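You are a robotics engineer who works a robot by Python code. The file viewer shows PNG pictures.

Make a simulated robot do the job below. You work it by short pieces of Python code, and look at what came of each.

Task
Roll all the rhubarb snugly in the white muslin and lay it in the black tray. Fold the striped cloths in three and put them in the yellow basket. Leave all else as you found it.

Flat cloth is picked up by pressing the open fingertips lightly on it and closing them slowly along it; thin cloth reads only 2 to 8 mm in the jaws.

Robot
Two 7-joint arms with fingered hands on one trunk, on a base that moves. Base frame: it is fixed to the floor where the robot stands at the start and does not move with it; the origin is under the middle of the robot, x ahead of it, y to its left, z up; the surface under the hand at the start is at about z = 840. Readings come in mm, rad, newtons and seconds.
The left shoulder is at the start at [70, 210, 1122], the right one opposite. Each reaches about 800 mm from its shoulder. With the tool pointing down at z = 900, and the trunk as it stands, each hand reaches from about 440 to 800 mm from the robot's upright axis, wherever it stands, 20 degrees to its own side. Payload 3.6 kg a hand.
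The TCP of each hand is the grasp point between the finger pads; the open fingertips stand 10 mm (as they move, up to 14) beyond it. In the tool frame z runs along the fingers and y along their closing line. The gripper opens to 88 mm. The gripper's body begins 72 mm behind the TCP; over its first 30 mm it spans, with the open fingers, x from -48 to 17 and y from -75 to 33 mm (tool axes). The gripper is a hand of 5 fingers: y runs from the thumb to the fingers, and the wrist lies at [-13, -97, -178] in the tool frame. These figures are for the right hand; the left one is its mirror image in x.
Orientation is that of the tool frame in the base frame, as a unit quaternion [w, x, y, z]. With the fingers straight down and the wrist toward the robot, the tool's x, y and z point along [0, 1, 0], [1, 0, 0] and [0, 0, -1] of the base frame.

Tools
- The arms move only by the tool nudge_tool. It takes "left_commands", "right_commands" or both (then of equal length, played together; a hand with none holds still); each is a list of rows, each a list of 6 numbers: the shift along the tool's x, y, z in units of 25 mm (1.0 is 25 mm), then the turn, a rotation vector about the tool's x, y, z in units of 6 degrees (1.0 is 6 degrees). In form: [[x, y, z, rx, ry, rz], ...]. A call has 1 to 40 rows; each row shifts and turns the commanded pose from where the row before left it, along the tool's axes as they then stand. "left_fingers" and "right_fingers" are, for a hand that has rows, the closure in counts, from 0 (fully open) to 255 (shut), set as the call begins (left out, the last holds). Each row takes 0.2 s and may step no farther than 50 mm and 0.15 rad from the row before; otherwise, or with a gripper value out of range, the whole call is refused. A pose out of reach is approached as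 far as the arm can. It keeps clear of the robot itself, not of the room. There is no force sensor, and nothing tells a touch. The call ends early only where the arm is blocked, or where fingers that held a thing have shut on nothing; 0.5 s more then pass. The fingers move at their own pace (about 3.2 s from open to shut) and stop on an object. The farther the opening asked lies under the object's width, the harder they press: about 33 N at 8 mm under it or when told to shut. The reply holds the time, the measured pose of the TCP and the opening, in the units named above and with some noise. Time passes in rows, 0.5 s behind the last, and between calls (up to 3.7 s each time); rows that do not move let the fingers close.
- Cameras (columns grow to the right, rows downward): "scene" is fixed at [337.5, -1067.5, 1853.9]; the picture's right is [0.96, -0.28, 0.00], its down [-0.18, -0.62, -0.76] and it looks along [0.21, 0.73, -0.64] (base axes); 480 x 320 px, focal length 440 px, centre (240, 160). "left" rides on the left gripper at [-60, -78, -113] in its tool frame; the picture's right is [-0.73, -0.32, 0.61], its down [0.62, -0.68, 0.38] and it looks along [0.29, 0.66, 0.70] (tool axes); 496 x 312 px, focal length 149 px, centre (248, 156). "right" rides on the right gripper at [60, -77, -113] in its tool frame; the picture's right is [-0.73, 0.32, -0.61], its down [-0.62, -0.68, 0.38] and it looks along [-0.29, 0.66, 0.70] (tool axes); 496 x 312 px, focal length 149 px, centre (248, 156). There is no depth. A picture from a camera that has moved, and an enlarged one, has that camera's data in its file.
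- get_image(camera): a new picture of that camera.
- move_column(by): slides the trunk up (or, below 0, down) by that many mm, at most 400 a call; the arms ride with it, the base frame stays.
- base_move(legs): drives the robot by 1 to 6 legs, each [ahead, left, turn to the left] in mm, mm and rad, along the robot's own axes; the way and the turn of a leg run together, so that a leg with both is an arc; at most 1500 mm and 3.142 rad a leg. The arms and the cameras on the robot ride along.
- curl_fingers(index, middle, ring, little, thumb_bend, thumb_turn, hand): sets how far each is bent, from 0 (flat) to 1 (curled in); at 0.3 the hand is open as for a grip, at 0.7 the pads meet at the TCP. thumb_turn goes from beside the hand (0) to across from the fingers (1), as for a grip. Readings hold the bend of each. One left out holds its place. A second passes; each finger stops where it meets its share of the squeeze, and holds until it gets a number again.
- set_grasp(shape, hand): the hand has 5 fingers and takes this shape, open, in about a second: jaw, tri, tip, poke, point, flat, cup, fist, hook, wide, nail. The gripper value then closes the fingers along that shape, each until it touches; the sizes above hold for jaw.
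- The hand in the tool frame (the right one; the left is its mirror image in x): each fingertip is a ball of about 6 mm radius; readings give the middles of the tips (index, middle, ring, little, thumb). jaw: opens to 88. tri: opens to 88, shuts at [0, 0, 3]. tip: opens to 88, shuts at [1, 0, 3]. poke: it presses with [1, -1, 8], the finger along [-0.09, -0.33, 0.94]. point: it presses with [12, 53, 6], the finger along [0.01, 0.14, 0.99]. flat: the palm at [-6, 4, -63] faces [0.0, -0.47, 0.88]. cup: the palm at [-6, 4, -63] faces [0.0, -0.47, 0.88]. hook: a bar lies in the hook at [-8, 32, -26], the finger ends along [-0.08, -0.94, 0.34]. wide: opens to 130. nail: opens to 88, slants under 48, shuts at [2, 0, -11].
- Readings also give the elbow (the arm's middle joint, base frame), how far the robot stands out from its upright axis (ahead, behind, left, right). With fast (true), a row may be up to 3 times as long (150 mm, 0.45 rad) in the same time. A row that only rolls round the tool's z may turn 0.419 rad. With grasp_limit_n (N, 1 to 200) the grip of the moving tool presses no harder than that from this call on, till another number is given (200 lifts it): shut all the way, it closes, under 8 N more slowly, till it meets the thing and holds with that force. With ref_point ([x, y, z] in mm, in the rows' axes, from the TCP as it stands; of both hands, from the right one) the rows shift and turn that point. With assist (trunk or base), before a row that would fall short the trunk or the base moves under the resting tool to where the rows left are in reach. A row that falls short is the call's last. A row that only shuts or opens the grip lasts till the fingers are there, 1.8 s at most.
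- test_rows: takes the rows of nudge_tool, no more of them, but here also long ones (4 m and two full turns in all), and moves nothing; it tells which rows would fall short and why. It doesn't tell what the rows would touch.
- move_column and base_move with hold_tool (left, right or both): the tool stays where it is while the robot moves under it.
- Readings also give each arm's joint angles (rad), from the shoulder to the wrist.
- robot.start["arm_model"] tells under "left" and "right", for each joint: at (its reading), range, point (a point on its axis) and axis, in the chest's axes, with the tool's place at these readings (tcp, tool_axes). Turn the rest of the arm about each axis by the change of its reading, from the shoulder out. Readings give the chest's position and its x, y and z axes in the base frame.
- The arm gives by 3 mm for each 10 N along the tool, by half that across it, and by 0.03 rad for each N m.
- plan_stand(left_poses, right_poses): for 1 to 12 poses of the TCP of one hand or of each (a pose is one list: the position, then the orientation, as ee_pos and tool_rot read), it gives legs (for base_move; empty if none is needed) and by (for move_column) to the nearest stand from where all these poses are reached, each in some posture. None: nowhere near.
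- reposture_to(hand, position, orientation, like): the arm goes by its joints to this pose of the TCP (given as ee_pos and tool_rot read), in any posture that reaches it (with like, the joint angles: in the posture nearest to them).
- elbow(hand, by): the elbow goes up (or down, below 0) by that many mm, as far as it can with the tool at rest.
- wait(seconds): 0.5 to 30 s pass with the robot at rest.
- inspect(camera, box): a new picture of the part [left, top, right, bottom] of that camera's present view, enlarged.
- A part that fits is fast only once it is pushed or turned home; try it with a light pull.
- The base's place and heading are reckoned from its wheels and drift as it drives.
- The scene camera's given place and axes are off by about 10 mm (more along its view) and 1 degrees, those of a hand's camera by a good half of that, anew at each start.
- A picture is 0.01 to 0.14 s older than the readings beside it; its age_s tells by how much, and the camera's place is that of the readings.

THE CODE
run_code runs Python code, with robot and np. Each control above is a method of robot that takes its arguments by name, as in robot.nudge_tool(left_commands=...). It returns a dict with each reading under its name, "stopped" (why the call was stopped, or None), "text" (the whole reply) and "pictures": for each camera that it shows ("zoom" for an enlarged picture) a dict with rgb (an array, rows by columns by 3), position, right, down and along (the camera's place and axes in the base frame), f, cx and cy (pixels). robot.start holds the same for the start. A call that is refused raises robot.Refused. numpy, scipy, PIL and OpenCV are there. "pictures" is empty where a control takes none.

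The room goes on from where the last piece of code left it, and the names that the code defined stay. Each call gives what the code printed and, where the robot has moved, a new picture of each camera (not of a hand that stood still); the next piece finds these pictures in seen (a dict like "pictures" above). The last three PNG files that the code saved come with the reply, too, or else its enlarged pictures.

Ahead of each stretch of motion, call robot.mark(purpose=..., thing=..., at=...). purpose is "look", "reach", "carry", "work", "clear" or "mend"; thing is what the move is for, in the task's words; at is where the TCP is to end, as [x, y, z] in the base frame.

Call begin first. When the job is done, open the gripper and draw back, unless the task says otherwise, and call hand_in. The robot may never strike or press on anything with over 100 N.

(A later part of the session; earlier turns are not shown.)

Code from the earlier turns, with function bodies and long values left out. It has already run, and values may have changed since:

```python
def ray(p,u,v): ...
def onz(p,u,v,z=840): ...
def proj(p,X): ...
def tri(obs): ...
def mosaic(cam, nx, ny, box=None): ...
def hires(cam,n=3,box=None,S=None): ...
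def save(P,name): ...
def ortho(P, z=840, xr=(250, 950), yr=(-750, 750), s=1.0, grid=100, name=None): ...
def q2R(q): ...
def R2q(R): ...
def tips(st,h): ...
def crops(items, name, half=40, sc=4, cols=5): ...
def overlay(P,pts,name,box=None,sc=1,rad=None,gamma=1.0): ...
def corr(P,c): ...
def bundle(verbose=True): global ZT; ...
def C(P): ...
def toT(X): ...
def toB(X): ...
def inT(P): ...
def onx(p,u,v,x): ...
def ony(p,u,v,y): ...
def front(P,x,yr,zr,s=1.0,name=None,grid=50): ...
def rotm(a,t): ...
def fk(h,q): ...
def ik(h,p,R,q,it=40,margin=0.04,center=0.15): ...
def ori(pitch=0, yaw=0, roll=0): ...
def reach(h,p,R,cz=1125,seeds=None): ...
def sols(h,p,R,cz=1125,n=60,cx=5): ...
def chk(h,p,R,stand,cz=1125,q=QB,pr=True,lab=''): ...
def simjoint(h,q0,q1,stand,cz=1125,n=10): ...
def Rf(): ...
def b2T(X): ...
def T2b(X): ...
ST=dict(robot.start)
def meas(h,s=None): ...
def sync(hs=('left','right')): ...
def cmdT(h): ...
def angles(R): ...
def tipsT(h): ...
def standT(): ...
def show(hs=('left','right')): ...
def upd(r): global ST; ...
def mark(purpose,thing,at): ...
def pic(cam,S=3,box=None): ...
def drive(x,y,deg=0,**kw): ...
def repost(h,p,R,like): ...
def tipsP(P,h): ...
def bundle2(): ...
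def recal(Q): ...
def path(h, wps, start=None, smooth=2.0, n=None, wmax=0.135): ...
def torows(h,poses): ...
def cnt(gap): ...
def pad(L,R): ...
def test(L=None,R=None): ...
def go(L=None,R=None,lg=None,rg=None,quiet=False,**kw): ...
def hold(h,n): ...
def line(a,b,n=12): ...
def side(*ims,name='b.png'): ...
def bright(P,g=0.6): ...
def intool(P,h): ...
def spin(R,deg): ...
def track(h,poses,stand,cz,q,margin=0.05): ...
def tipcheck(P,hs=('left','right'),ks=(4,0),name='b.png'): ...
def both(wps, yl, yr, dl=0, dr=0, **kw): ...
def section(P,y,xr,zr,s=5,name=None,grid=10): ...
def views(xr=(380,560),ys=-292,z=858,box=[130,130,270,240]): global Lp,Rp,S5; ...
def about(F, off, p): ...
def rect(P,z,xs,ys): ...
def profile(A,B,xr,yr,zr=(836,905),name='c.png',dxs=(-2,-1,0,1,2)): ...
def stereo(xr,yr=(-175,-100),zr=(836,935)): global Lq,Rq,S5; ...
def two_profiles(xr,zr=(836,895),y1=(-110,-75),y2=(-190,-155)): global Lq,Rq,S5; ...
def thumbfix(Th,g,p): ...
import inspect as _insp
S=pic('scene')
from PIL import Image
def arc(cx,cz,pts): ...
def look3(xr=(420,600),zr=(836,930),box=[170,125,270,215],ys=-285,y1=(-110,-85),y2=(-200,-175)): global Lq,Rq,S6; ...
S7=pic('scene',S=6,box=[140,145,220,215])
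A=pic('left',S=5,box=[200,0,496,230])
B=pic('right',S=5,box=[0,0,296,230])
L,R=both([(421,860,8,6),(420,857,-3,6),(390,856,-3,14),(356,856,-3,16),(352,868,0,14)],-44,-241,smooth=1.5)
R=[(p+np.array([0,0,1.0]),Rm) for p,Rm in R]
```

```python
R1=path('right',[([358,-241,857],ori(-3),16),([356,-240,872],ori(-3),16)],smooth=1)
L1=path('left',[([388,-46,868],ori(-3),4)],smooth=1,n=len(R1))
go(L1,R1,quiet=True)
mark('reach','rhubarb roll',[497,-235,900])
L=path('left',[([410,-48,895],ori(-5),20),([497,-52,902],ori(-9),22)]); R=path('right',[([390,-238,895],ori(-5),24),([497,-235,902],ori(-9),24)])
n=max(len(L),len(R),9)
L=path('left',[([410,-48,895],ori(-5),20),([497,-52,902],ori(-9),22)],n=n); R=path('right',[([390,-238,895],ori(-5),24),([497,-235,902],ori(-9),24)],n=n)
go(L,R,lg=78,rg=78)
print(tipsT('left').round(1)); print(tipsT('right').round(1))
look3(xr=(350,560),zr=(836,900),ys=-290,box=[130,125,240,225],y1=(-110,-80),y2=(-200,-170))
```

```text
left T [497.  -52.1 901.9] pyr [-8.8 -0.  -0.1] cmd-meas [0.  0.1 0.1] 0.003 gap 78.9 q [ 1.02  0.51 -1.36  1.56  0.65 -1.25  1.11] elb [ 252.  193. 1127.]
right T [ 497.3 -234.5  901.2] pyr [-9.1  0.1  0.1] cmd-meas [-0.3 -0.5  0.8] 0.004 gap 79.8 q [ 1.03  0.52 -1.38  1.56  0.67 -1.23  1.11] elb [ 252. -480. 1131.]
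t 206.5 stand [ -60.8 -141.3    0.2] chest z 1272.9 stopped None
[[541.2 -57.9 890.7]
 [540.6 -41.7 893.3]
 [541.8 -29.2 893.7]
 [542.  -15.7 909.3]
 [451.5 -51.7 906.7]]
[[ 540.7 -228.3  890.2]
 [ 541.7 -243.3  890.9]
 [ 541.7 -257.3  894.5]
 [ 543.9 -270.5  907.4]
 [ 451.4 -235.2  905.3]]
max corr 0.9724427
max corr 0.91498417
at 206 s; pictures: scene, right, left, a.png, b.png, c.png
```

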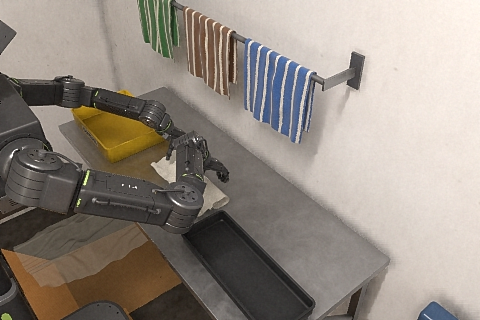

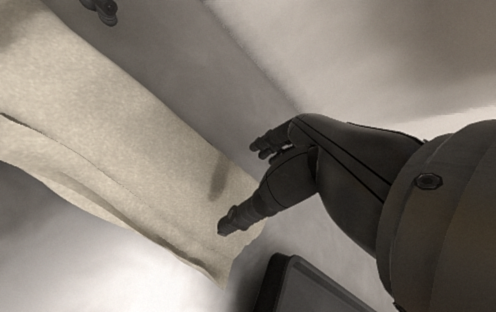

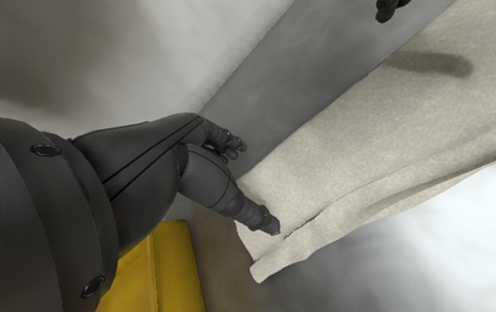

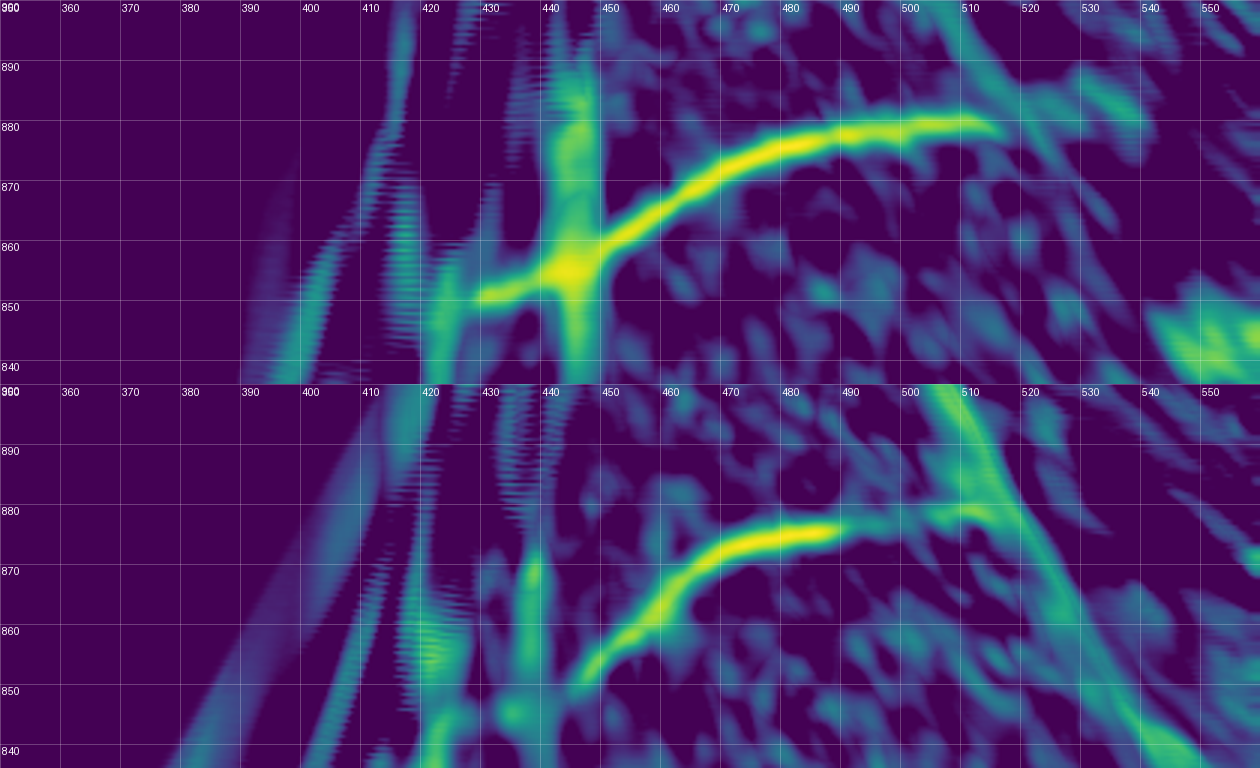

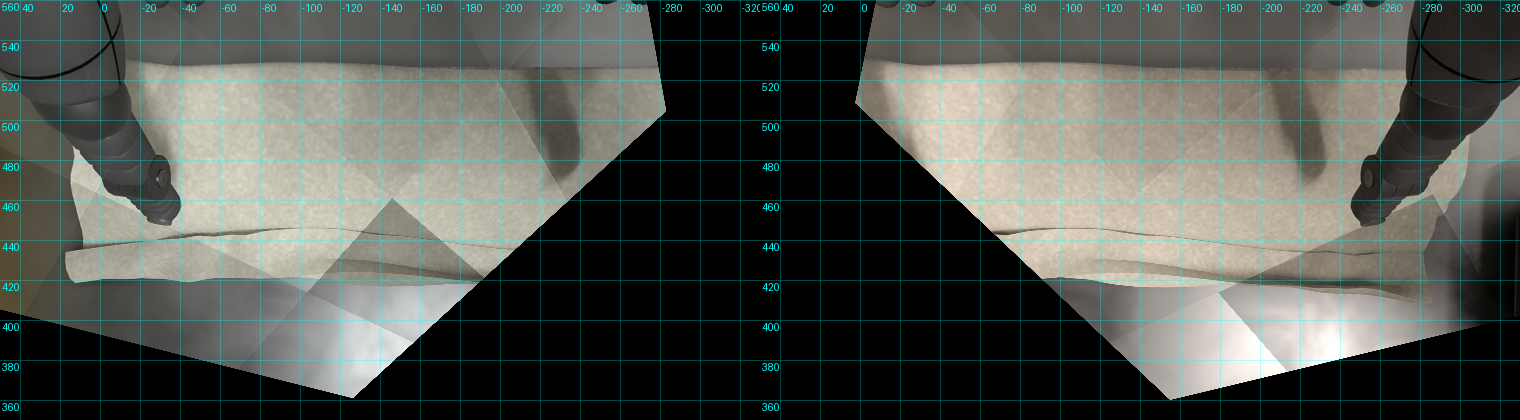

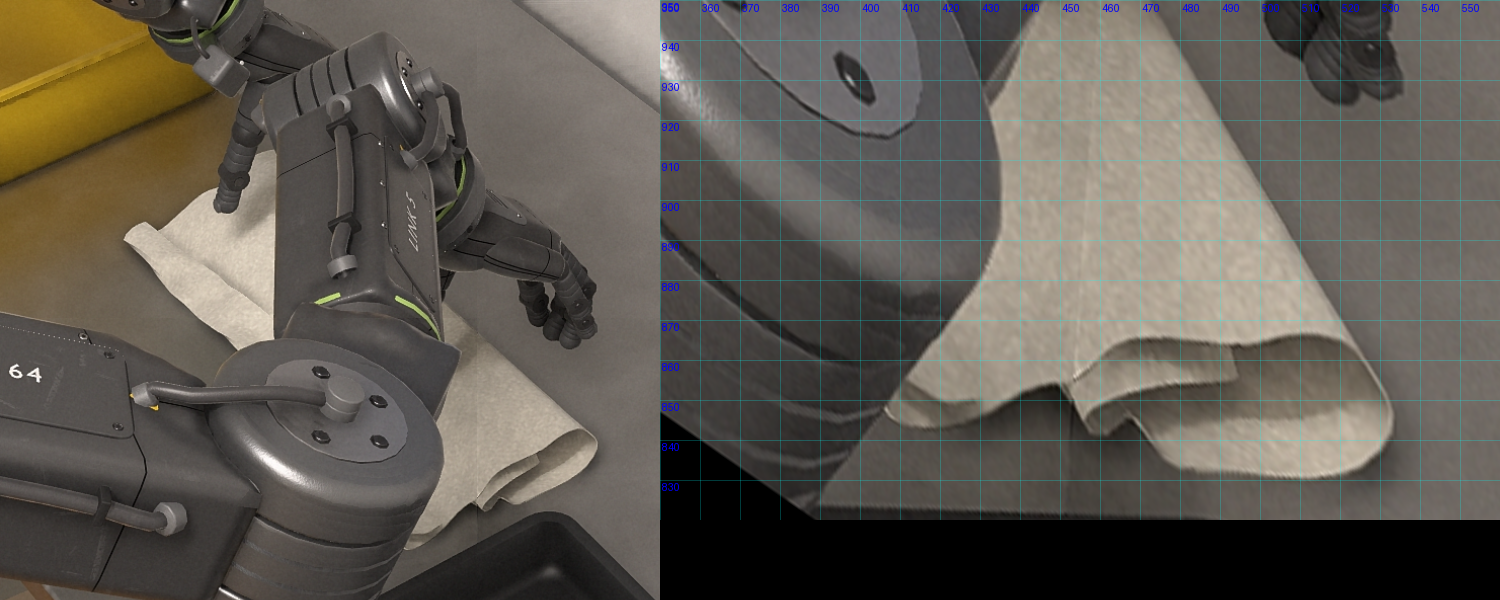

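```python
mark('reach','rhubarb roll',[493,-235,856])
L,R=both([(494,875,-10,16),(494,862,-10,9)],-52,-235,smooth=1.5)
R=[(p+np.array([0,0,0.7]),Rm) for p,Rm in R]
go(L,R)
print(tipsT('left').round(1)); print(tipsT('right').round(1))
L,R=both([(493,855,-4,2),('hold',7)],-52,-235,smooth=1)
R=[(p+np.array([0,0,0.7]),Rm) for p,Rm in R]
go(L,R,lg=0,rg=0,grasp_limit_n=9)
print(tipsT('left').round(1)); print(tipsT('right').round(1))
look3(xr=(390,560),zr=(836,910),ys=-290,box=[130,125,240,225],y1=(-110,-80),y2=(-200,-170))
```

```text
left T [493.9 -52.1 862.1] pyr [-10.1  -0.1   0.1] cmd-meas [ 0.1  0.1 -0.1] 0.004 gap 78.9 q [ 0.96  0.47 -1.38  1.47  0.62 -1.18  1.1 ] elb [ 246.  184. 1111.]
right T [ 494.2 -234.6  861.2] pyr [-9.8  0.2  0.1] cmd-meas [-0.2 -0.4  1.5] 0.005 gap 79.8 q [ 0.99  0.49 -1.43  1.48  0.64 -1.15  1.12] elb [ 249. -471. 1118.]
t 207.8 stand [ -60.8 -141.3    0.2] chest z 1273.3 stopped None
[[537.8 -57.9 849.9]
 [537.3 -41.7 852.6]
 [538.5 -29.2 853. ]
 [539.1 -15.8 868.7]
 [448.5 -51.6 867.9]]
[[ 537.5 -228.3  849.7]
 [ 538.5 -243.3  850.4]
 [ 538.5 -257.3  854. ]
 [ 540.9 -270.5  866.9]
 [ 448.3 -235.3  865.9]]
left T [492.3 -51.1 858.1] pyr [-3.9 -0.   0.2] cmd-meas [ 0.7 -0.9 -3.1] 0.004 gap 46.0 q [ 0.94  0.5  -1.42  1.52  0.48 -1.13  1.2 ] elb [ 239.  191. 1107.]
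right T [ 493.5 -233.6  859.6] pyr [-3.9  0.3  0.2] cmd-meas [-0.5 -1.4 -3.9] 0.007 gap 43.0 q [ 0.96  0.52 -1.44  1.53  0.5  -1.11  1.21] elb [ 241. -478. 1112.]
t 210.8 stand [ -60.8 -141.3    0.2] chest z 1274.0 stopped None
[[510.2 -55.9 853.5]
 [509.  -41.5 851.4]
 [515.3 -28.  856.4]
 [500.9 -14.1 867.6]
 [447.6 -51.1 859.5]]
[[ 513.7 -228.4  855. ]
 [ 513.5 -242.   856. ]
 [ 515.  -255.8  858.3]
 [ 511.6 -270.1  867.4]
 [ 454.7 -233.7  860.9]]
max corr 0.9415566
max corr 0.793682
at 212 s; pictures: scene, right, left, a.png, b.png, c.png
```

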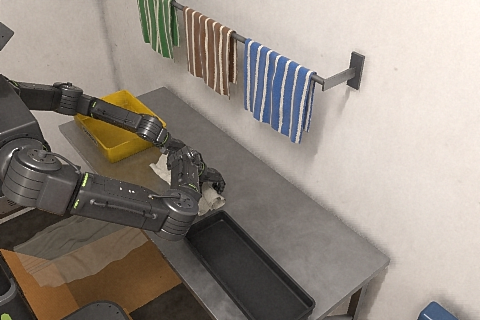

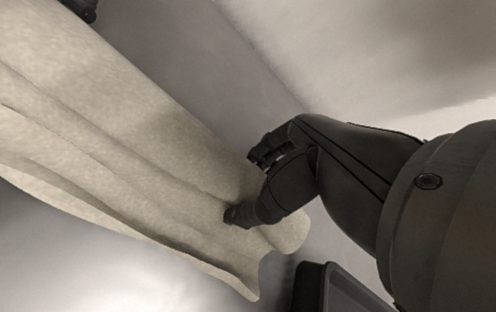

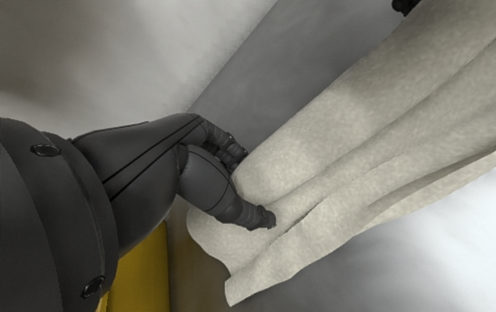

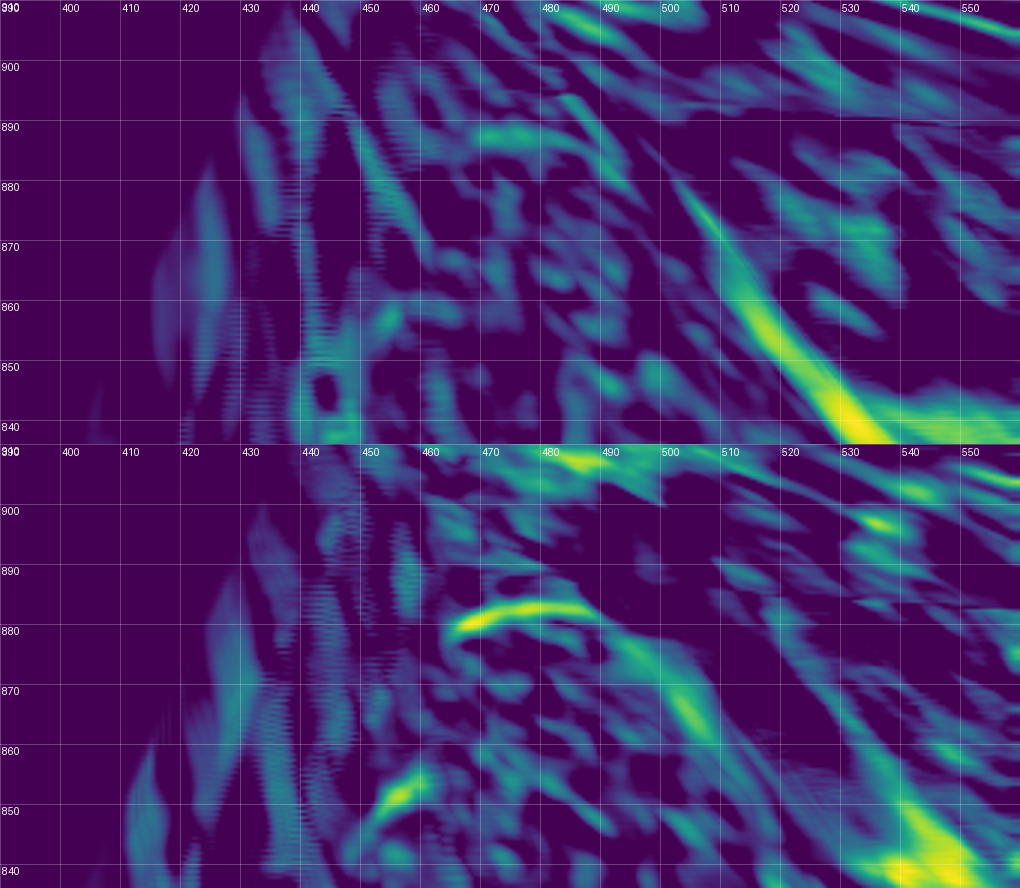

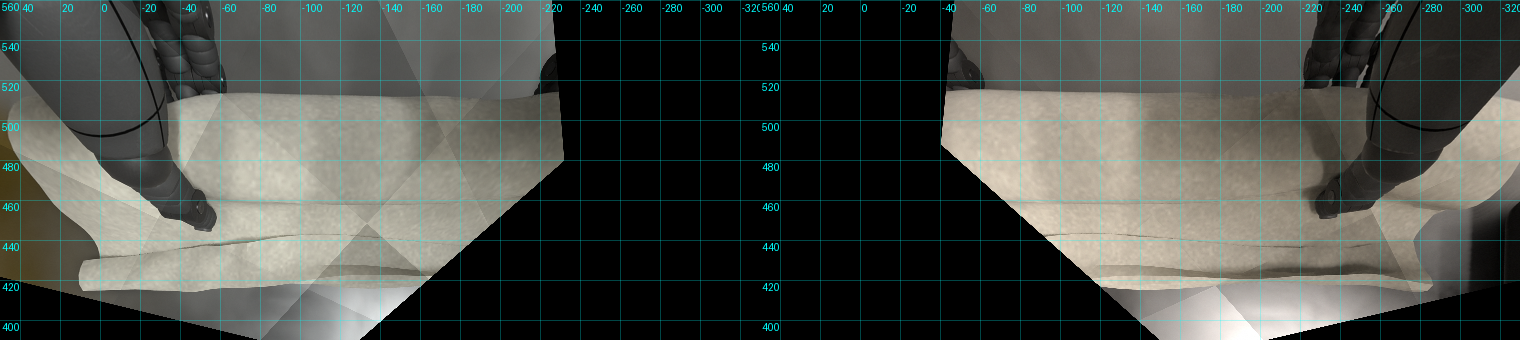

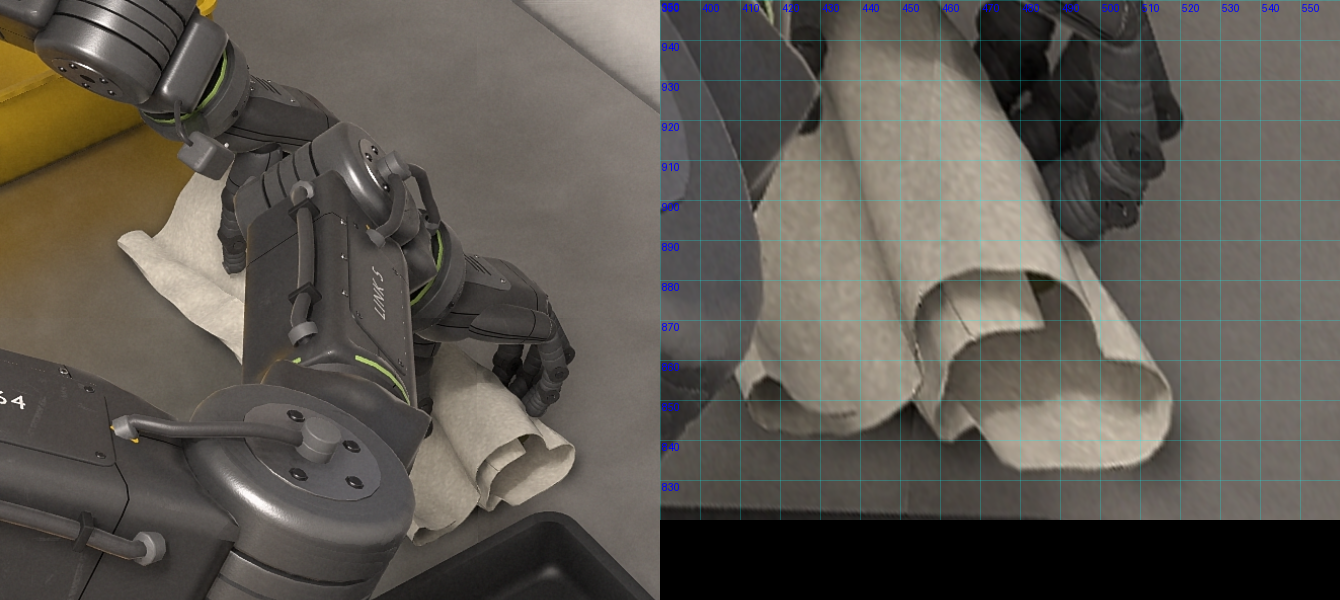

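```python
mark('carry','rhubarb roll',[485,-235,950])
L,R=both([(492,868,-4,4),(490,890,-4,8),(485,950,-4,16)],-52,-235,smooth=1.5)
R=[(p+np.array([0,0,0.7]),Rm) for p,Rm in R]
go(L[:6],R[:6])
print(tipsT('left').round(1)); print(tipsT('right').round(1))
Lrest,Rrest=L[6:],R[6:]
S6=pic('scene',S=6,box=[130,125,240,225]); side(Image.fromarray(S6['rgb']),section(S6,-290,(390,560),(820,950),s=4),name='c.png')
```

```text
left T [491.  -51.5 881.2] pyr [-3.9 -0.1  0.1] cmd-meas [-0.2 -0.5 -0.2] 0.002 gap 20.7 q [ 0.96  0.53 -1.4   1.6   0.5  -1.19  1.2 ] elb [ 240.  199. 1115.]
right T [ 491.3 -234.7  881.3] pyr [-3.7  0.3  0.3] cmd-meas [-0.5 -0.3  1.1] 0.009 gap 21.4 q [ 0.97  0.55 -1.42  1.61  0.51 -1.17  1.21] elb [ 241. -486. 1119.]
t 213.5 stand [ -60.8 -141.3    0.2] chest z 1273.7 stopped None
[[501.5 -58.1 875.9]
 [500.9 -41.2 875.4]
 [504.8 -28.4 881.6]
 [498.7 -14.4 891.5]
 [461.4 -52.4 881. ]]
[[ 501.6 -229.2  876.5]
 [ 502.4 -244.4  876.4]
 [ 509.2 -258.1  879.4]
 [ 504.4 -271.   890.6]
 [ 464.4 -234.3  881.7]]
at 214 s; pictures: scene, right, left, c.png
```

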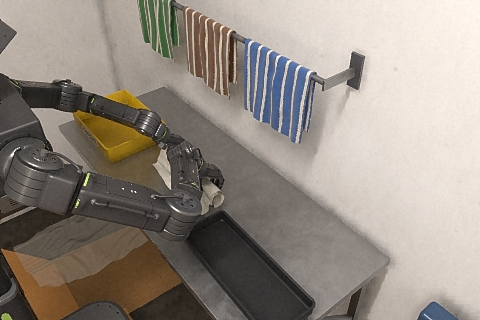

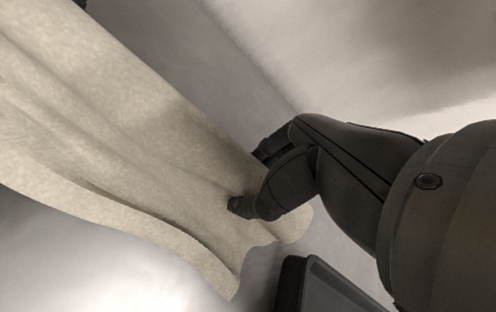

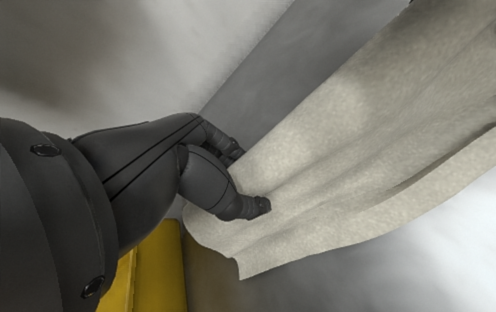

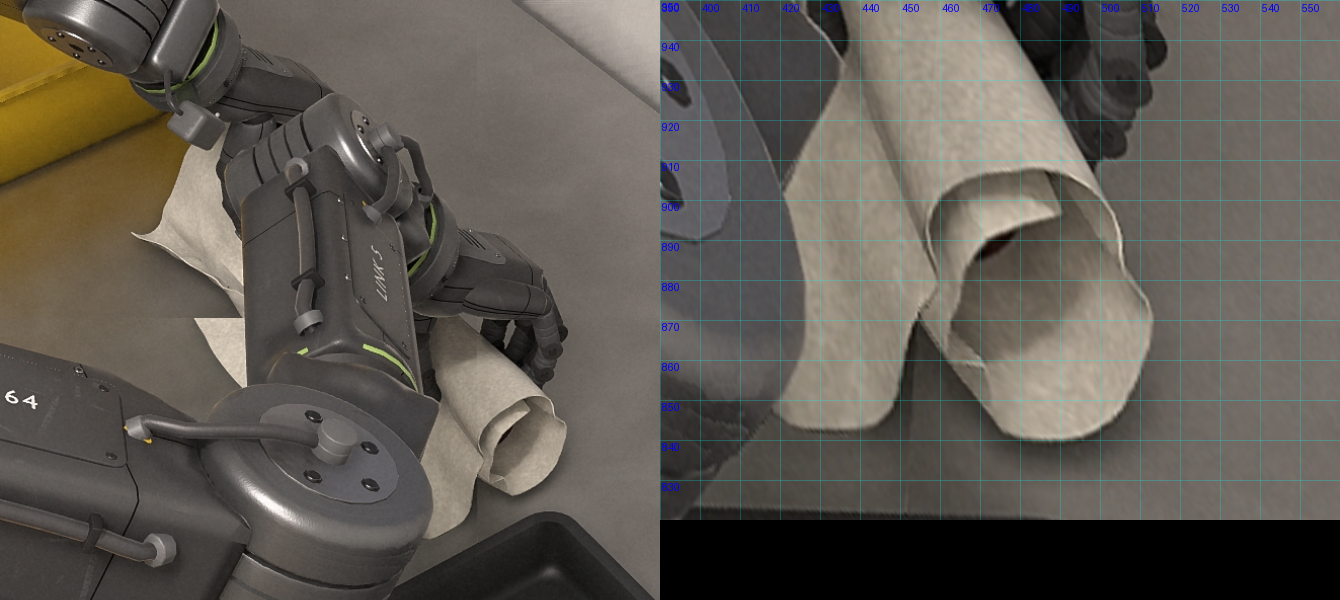

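```python
L,R=both([(470,975,-4,18)],-52,-235,smooth=1.5)
R=[(p+np.array([0,0,0.7]),Rm) for p,Rm in R]
mark('carry','rhubarb roll',[470,-235,975])
go(L,R)
print(tipsT('left').round(1)); print(tipsT('right').round(1))
S6=pic('scene',S=6,box=[140,110,250,215]); side(Image.fromarray(S6['rgb']),section(S6,-292,(390,560),(850,1020),s=4),name='c.png')
Lq=pic('left',S=4); Rq=pic('right',S=4)
profile(Lq,Rq,(410,530),(-160,-125),(850,1020),name='a.png',dxs=(-1,0,1))
side(Image.fromarray(Lq['rgb']).resize((744,468)),Image.fromarray(Rq['rgb']).resize((744,468)),name='b.png')
```

```text
left T [470.1 -51.8 975.3] pyr [-3.9 -0.1 -0. ] cmd-meas [-0.1 -0.2 -0.3] 0.003 gap 16.1 q [ 1.27  0.62 -1.57  1.86  0.72 -1.31  1.34] elb [ 262.  226. 1193.]
right T [ 470.4 -234.6  974.3] pyr [-3.8  0.1  0. ] cmd-meas [-0.4 -0.4  1.4] 0.004 gap 19.1 q [ 1.26  0.64 -1.56  1.87  0.72 -1.31  1.34] elb [ 260. -512. 1191.]
t 216.6 stand [ -60.8 -141.3    0.2] chest z 1273.8 stopped None
[[479.8 -56.9 969.7]
 [478.7 -42.3 968.8]
 [483.9 -28.7 975.7]
 [478.3 -14.6 984.9]
 [441.  -51.2 975.1]]
[[ 480.1 -229.3  969.2]
 [ 479.5 -244.8  969.4]
 [ 488.2 -258.1  972.5]
 [ 485.5 -271.4  983.5]
 [ 443.6 -234.   974.8]]
max corr 0.8174763
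at 222 s; pictures: scene, right, left, c.png, a.png, b.png
```

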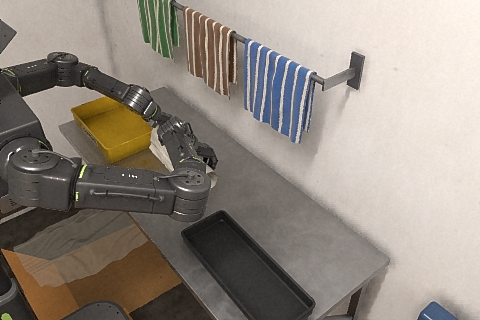

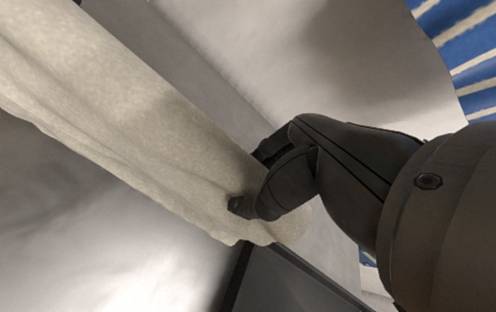

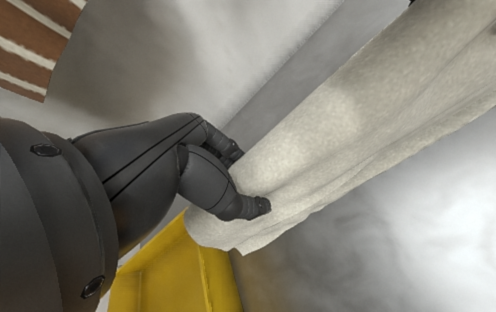

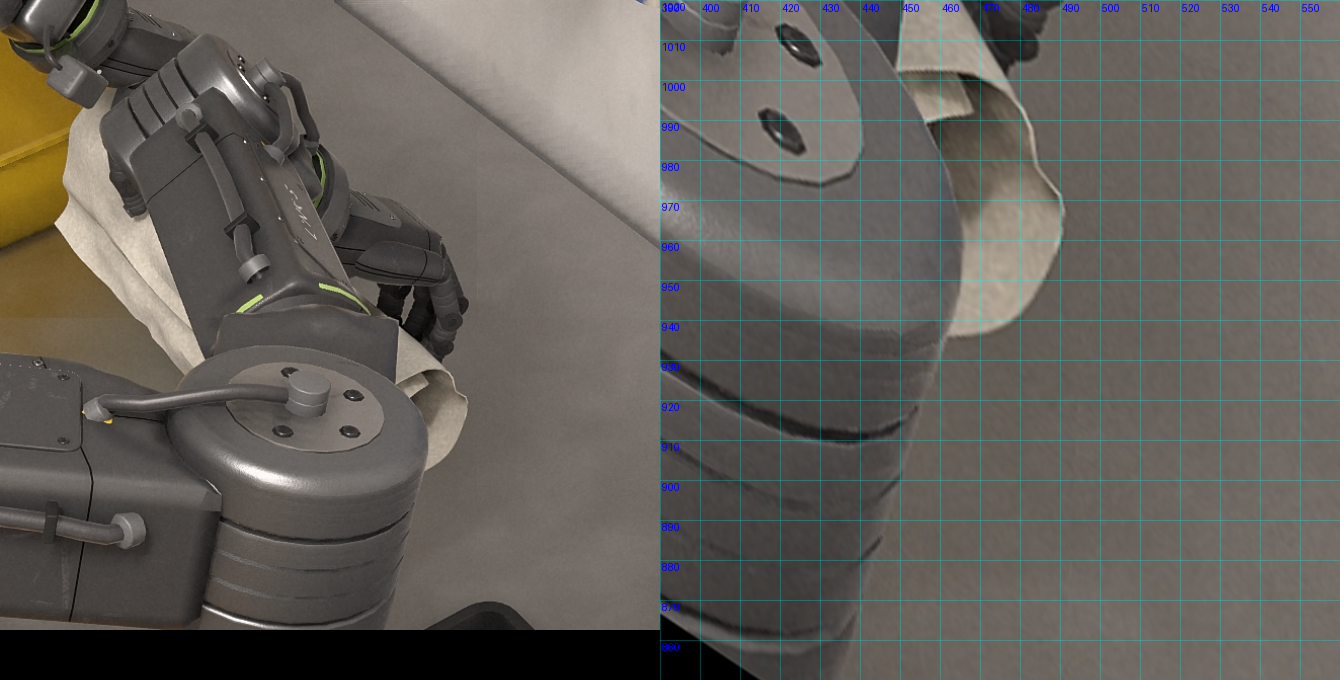

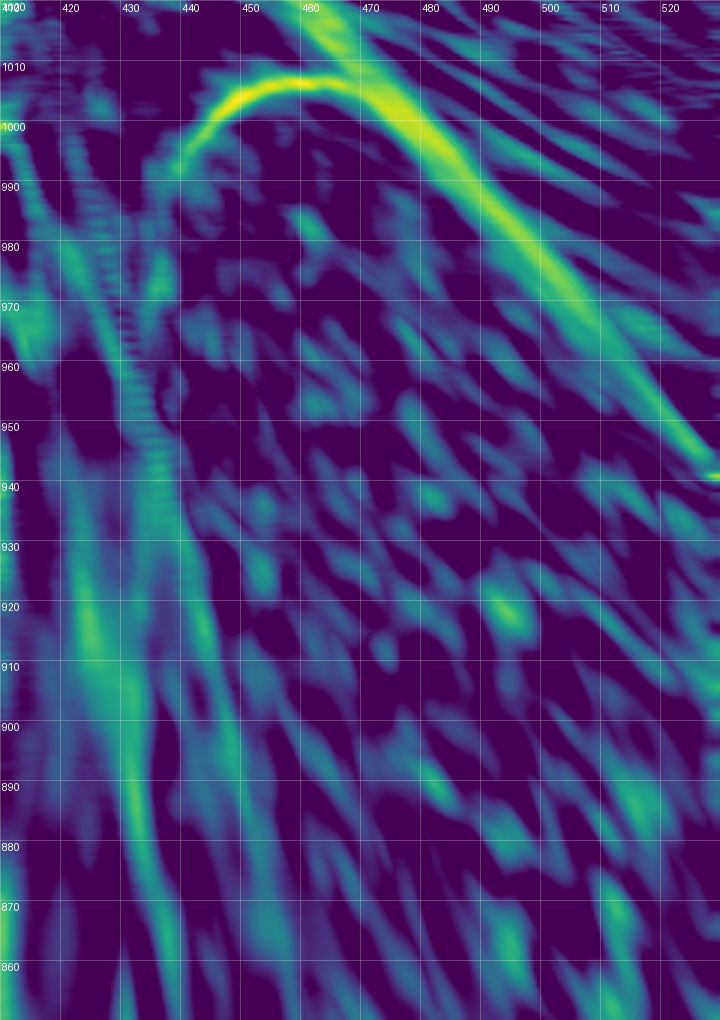

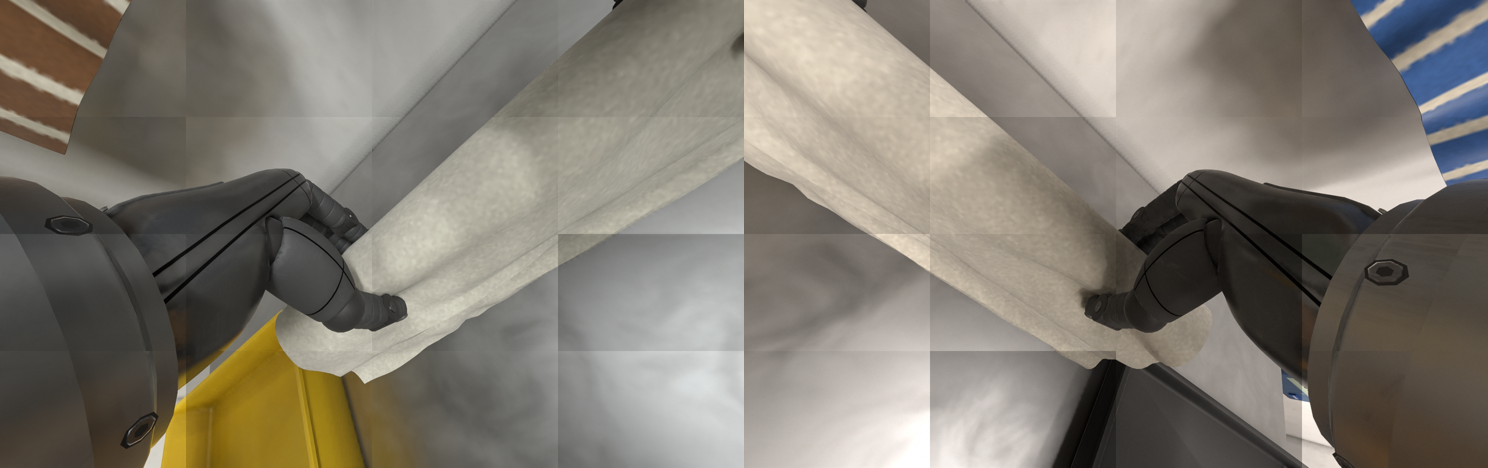

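```python
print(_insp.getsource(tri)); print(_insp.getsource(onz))
print(tri([(Lq,(365/744*Lq['rgb'].shape[1],383/468*Lq['rgb'].shape[0])),(S6,(55,222))]) if 'views' else None)
S=pic('scene',S=3,box=[160,190,340,320])
ortho(S,881,(290,500),(-780,-310),s=2.5,grid=20,name='a.png')
```

```text
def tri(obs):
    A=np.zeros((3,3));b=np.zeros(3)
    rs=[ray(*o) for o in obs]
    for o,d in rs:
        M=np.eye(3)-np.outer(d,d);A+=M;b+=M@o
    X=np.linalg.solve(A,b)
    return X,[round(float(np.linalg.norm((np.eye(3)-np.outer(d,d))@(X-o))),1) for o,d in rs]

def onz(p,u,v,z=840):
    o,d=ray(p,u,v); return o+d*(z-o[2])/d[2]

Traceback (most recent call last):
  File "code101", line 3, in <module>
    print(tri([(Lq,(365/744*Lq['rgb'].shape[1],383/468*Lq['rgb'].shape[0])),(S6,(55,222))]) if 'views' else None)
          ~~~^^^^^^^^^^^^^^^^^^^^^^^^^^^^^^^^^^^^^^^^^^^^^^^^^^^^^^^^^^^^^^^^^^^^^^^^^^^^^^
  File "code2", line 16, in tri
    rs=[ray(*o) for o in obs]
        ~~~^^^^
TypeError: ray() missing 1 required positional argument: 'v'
at 222 s; pictures: none, as the robot has not moved
```

```python
print(tri([(Lq,365/744*Lq['rgb'].shape[1],383/468*Lq['rgb'].shape[0]),(S6,55,222)]))
S=pic('scene',S=4,box=[170,195,330,320])
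ortho(S,881,(290,500),(-780,-310),s=2.8,grid=20,name='a.png')
```

```text
(array([425.32565814,  26.5041773 , 922.11823197]), [1.3, 1.3])
at 222 s; pictures: a.png
```

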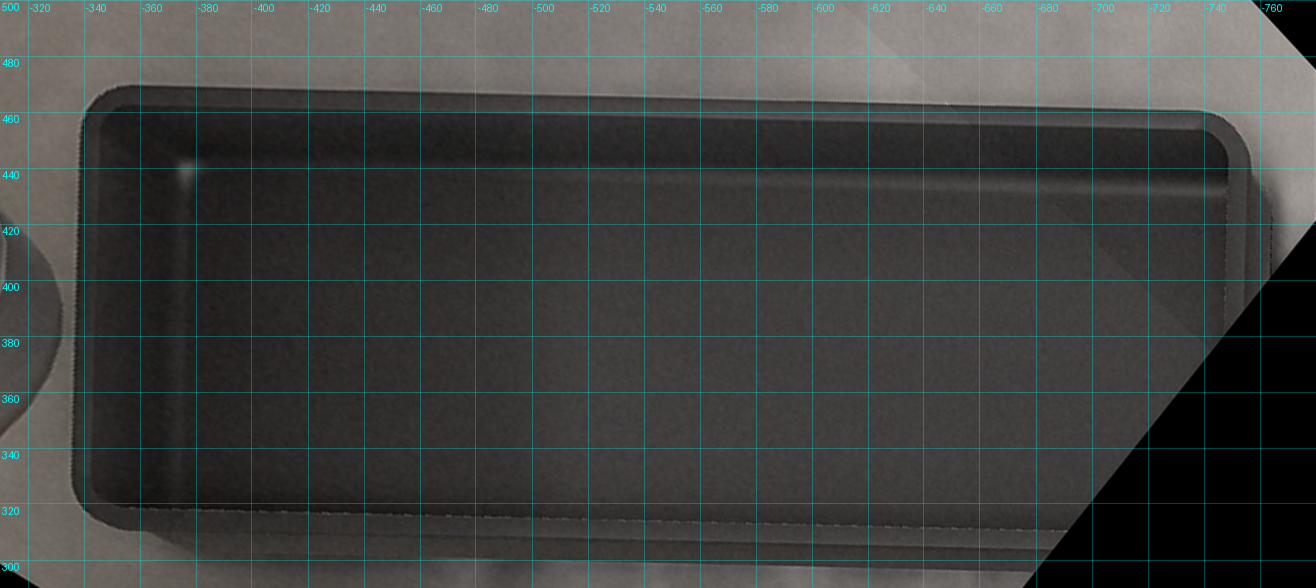

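```python
r=robot.test_rows(left_commands=[[0,0,0,0,0,0]])
print({k:v for k,v in ST.items() if k not in ('pictures','text')}.keys())
print(ST['text'][:1500])
for sy in (-380,-420,-460):
  for h,y in (('left',-459),('right',-642)):
    for x,z,p in ((450,975,-4),(392,870,-4),(392,866,-25)):
        chk(h,[x,y,z],ori(p),(-61,sy,0),cz=1274,q=np.array([1.0,0.55,-1.45,1.6,0.55,-1.2,1.2]),lab=f'{sy}')
```

```text
dict_keys(['stopped', 't', 'left_ee_pos', 'left_tool_rot', 'left_finger_gap', 'left_shape', 'left_bend', 'left_fingertips', 'left_joint angles', 'left_elbow', 'right_ee_pos', 'right_tool_rot', 'right_finger_gap', 'right_shape', 'right_bend', 'right_fingertips', 'right_joint angles', 'right_elbow', 'trunk travel left (down, up)', 'robot x, y, heading', 'stands out', 'chest position', 'chest axes', 'arm_model', "left joints allow a turn about the tool's z of", "right joints allow a turn about the tool's z of"])
t: 216.6
left_ee_pos: [455.2, 122.0, 975.3]
left_tool_rot: [-0.019, 0.566, 0.824, -0.028]
left_finger_gap: 16.1
left_shape: jaw
left_bend: [0.63, 0.64, 0.64, 0.7, 0.55, 1.0]
left_fingertips: [[-5.1, 10.1, 4.9], [9.5, 9.0, 5.9], [23.1, 13.7, -1.3], [37.2, 7.5, -10.1], [0.5, -29.0, 2.2]]
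left_joint angles: [1.274, 0.625, -1.567, 1.859, 0.724, -1.312, 1.342]
left_elbow: [161.0, 306.0, 1193.0]
right_ee_pos: [521.4, -48.4, 974.3]
right_tool_rot: [-0.019, 0.565, 0.825, -0.027]
right_finger_gap: 19.1
right_shape: jaw
right_bend: [0.65, 0.65, 0.61, 0.64, 0.55, 1.0]
right_fingertips: [[5.3, 10.0, 4.5], [-10.2, 9.4, 4.3], [-23.5, 17.9, 0.6], [-36.8, 14.4, -10.2], [0.6, -26.8, 1.3]]
right_joint angles: [1.262, 0.644, -1.557, 1.868, 0.716, -1.311, 1.337]
right_elbow: [425.0, -383.0, 1191.0]
left joints allow a turn about the tool's z of: [2.269, -1.571]
right joints allow a turn about the tool's z of: [1.571, -2.269]
trunk travel left (down, up): [-806.0, 134.0]
robot x, y, heading: [-7.7, -152.9, 0.373]
stands out: [580.0, 270.0, 430.0, 430.0]
chest position: [-3.8, -151.4, 1273.8]
chest axes: [[0.9318, 0.3629, -0.0037], [-0.3629, 0.9318, 0.0], [0.0035, 0.0014, 1.0]]
-380 left [ 450 -459  975] err 0 0.00 [ 1.43  0.1  -1.77  1.56  0.85 -1.35  1.62] elbow [ 314. -166. 1224.]
-380 left [ 392 -459  870] err 0 0.00 [ 1.17  0.09 -1.83  1.58  0.56 -1.36  1.75] elbow [ 290. -168. 1144.]
-380 left [ 392 -459  866] err 0 0.00 [ 1.13  0.06 -1.66  1.33  0.96 -1.32  1.38] elbow [ 287. -178. 1138.]
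-380 right [ 450 -642  975] err 0 0.00 [ 1.09  1.12 -1.37  1.97  0.82 -1.09  0.99] elbow [ 154. -851. 1204.]
-380 right [ 392 -642  870] err 0 0.00 [ 0.85  1.13 -1.46  1.99  0.48 -0.92  1.22] elbow [ 128. -854. 1171.]
-380 right [ 392 -642  866] err 0 0.00 [ 0.98  1.   -1.46  1.75  1.02 -1.11  0.86] elbow [ 169. -831. 1169.]
-420 left [ 450 -459  975] err 0 0.00 [ 1.42  0.23 -1.75  1.68  0.82 -1.36  1.6 ] elbow [ 310. -166. 1221.]
-420 left [ 392 -459  870] err 0 0.00 [ 1.15  0.22 -1.81  1.7   0.52 -1.36  1.72] elbow [ 285. -167. 1140.]
-420 left [ 392 -459  866] err 0 0.00 [ 1.12  0.19 -1.64  1.46  0.93 -1.33  1.37] elbow [ 284. -178. 1135.]
-420 right [ 450 -642  975] err 0 0.00 [ 1.1   1.02 -1.38  1.99  0.77 -1.17  1.08] elbow [ 176. -875. 1195.]
-420 right [ 392 -642  870] err 0 0.00 [ 0.86  1.04 -1.47  2.01  0.43 -1.03  1.28] elbow [ 148. -878. 1156.]
-420 right [ 392 -642  866] err 0 0.00 [ 0.98  0.92 -1.46  1.77  0.97 -1.17  0.96] elbow [ 186. -854. 1159.]
-460 left [ 450 -459  975] err 0 0.00 [ 1.42  0.36 -1.75  1.77  0.79 -1.34  1.57] elbow [ 302. -167. 1220.]
-460 left [ 392 -459  870] err 0 0.00 [ 1.14  0.35 -1.8   1.79  0.49 -1.35  1.69] elbow [ 277. -168. 1140.]
-460 left [ 392 -459  866] err 0 0.00 [ 1.09  0.32 -1.61  1.56  0.91 -1.34  1.34] elbow [ 276. -180. 1132.]
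-460 right [ 450 -642  975] err 0 0.00 [ 1.12  0.92 -1.4   1.99  0.73 -1.25  1.16] elbow [ 200. -894. 1186.]
-460 right [ 392 -642  870] err 0 0.00 [ 0.87  0.93 -1.49  2.01  0.41 -1.13  1.34] elbow [ 169. -897. 1141.]
-460 right [ 392 -642  866] err 0 0.00 [ 0.99  0.82 -1.48  1.78  0.93 -1.22  1.04] elbow [ 203. -874. 1150.]
at 222 s; pictures: scene
```

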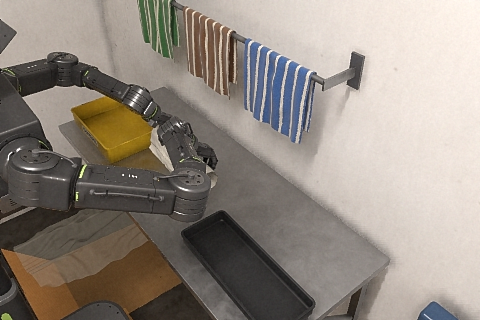

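```python
mark('carry','rhubarb roll',[394,-642,876])
r=drive(-61,-385,0.0); show()
yl=cmdT('left')[0][1]; yr=cmdT('right')[0][1]; sep=yl-yr; print(yl,yr,sep)
YL=-459; YR=YL-sep
def pair(wps,smooth=2.0,dzr=0.7,tilt=0.0235):
    # wps: (x at the middle, y of the left hand, z, pitch, v); the pair is turned a little to lie along the tray
    L=path('left',[w if isinstance(w[0],str) else ([w[0]+tilt*sep/2,w[1],w[2]],ori(w[3]),w[4]) for w in wps],smooth=smooth)
    R=path('right',[w if isinstance(w[0],str) else ([w[0]-tilt*sep/2,w[1]-sep,w[2]+dzr],ori(w[3]),w[4]) for w in wps],smooth=smooth,n=len(L))
    if len(R)!=len(L): L=path('left',[w if isinstance(w[0],str) else ([w[0]+tilt*sep/2,w[1],w[2]],ori(w[3]),w[4]) for w in wps],smooth=smooth,n=len(R))
    return L,R
L,R=pair([(474,YL+25,972,-2,26),(474,YL,940,0,16)])
test(L,R); go(L,R)
print(tipsT('left').round(1)); print(tipsT('right').round(1))
S6=pic('scene',S=5,box=[170,150,330,300]); Image.fromarray(S6['rgb']).save('c.png')
tipcheck(pic('scene'))
Lq=pic('left',S=3); Rq=pic('right',S=3)
side(Image.fromarray(Lq['rgb']).resize((744,468)),Image.fromarray(Rq['rgb']).resize((744,468)),name='b.png')
```

```text
left T [ 470.2 -300.6  975.3] pyr [-3.9 -0.4  0.2] cmd-meas [0. 0. 0.] 0.000 gap 15.9 q [ 1.27  0.62 -1.57  1.86  0.72 -1.31  1.34] elb [ 263.  -21. 1193.]
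right T [ 469.8 -483.4  974.2] pyr [-3.8 -0.3  0.1] cmd-meas [0. 0. 0.] 0.000 gap 18.6 q [ 1.26  0.64 -1.56  1.87  0.72 -1.31  1.34] elb [ 258. -758. 1191.]
t 224.2 stand [ -62.6 -382.6   -0.3] chest z 1273.8 stopped None
-300.55364789166305 -483.3884164673475 182.83476857568445
TEST 10 rows: every row is in reach
left fingertips at the last pose, as now bent (base frame): [[618.0, -256.0, 935.0], [612.0, -242.0, 934.0], [611.0, -228.0, 941.0], [601.0, -218.0, 950.0], [581.0, -265.0, 938.0]]
right fingertips at the last pose, as now bent (base frame): [[676.0, -419.0, 937.0], [681.0, -433.0, 937.0], [693.0, -442.0, 942.0], [695.0, -455.0, 952.0], [644.0, -436.0, 939.0]]
left T [ 476.6 -457.8  940.1] pyr [-0. -0.  0.] cmd-meas [-0.4 -1.2 -0.1] 0.001 gap 16.1 q [ 1.42  0.09 -1.88  1.49  0.75 -1.23  1.68] elb [ 311. -176. 1216.]
right T [ 472.2 -640.5  941.7] pyr [-0.   0.2  0. ] cmd-meas [-0.4 -1.3 -1. ] 0.004 gap 18.4 q [ 1.21  1.05 -1.61  1.89  0.66 -0.94  1.16] elb [ 173. -849. 1206.]
t 227.7 stand [ -62.6 -382.7   -0.3] chest z 1273.6 stopped None
[[ 486.2 -463.4  935.4]
 [ 485.6 -448.3  934.2]
 [ 490.3 -434.7  941.4]
 [ 483.6 -421.3  950.2]
 [ 448.7 -457.8  938.6]]
[[ 482.3 -635.3  937.4]
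 [ 481.2 -650.7  937.5]
 [ 490.2 -664.   941.1]
 [ 486.7 -677.3  951.9]
 [ 446.2 -639.7  940.2]]
left 4 722.7 664.3
left 0 757.3 651.6
right 4 852.7 788.2
right 0 879.7 765.8
at 228 s; pictures: scene, right, left, c.png, b.png
```

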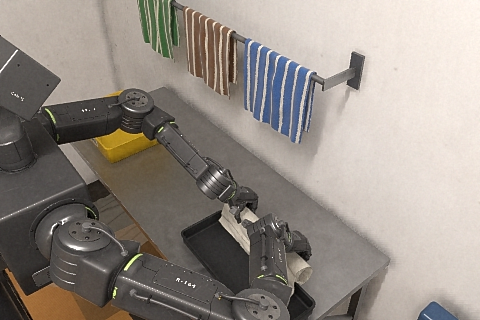

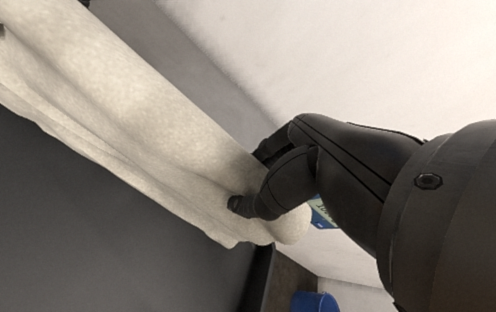

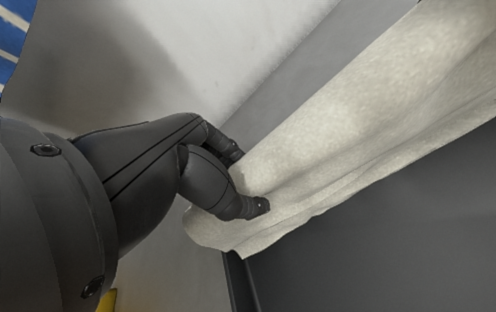

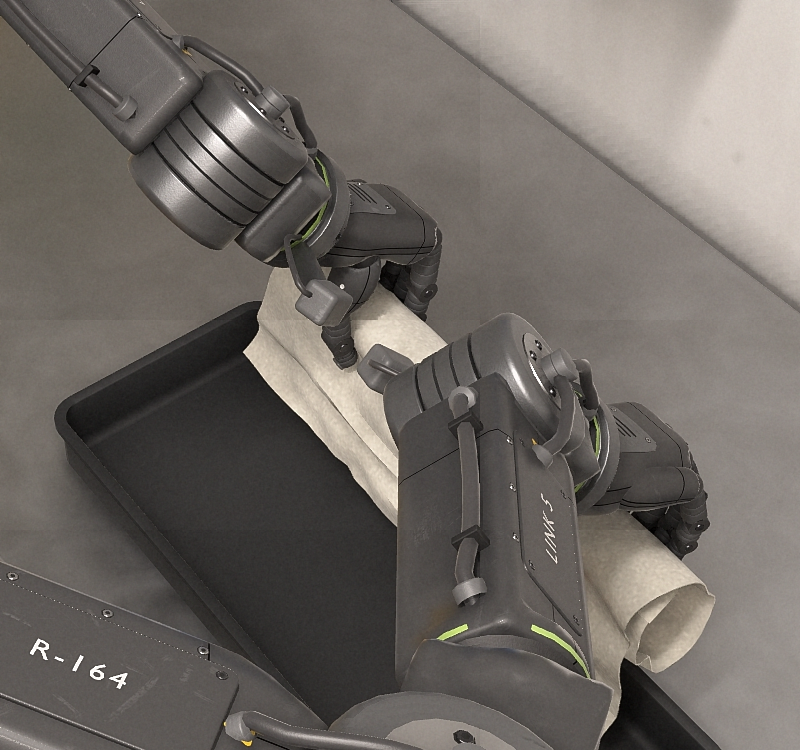

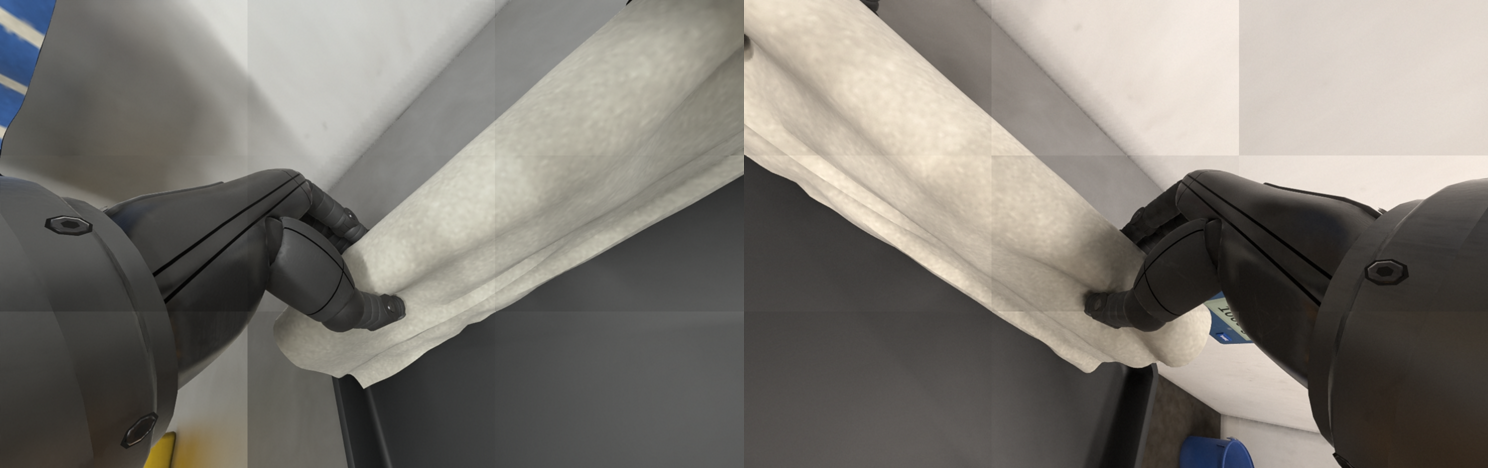

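```python
print(tri([(Lq,365/744*Lq['rgb'].shape[1],387/468*Lq['rgb'].shape[0]),(S6,245,350)]))
print(tri([(Lq,470/744*Lq['rgb'].shape[1],323/468*Lq['rgb'].shape[0]),(S6,352,470)]))
print(tri([(Rq,(1090-744)/744*Lq['rgb'].shape[1],372/468*Lq['rgb'].shape[0]),(S6,610,725)]))
S7=pic('scene',S=6,box=[200,200,330,320]); Image.fromarray(S7['rgb']).save('c.png')
front(S7,432,(-760,-350),(840,1000),3,'a.png')
```

```text
(array([ 437.10142828, -365.96958576,  871.48681701]), [2.3, 2.3])
(array([ 436.47538865, -472.76512187,  864.31983723]), [1.9, 1.9])
(array([ 429.08449089, -691.05054253,  872.50504669]), [1.4, 1.4])
at 228 s; pictures: c.png, a.png
```

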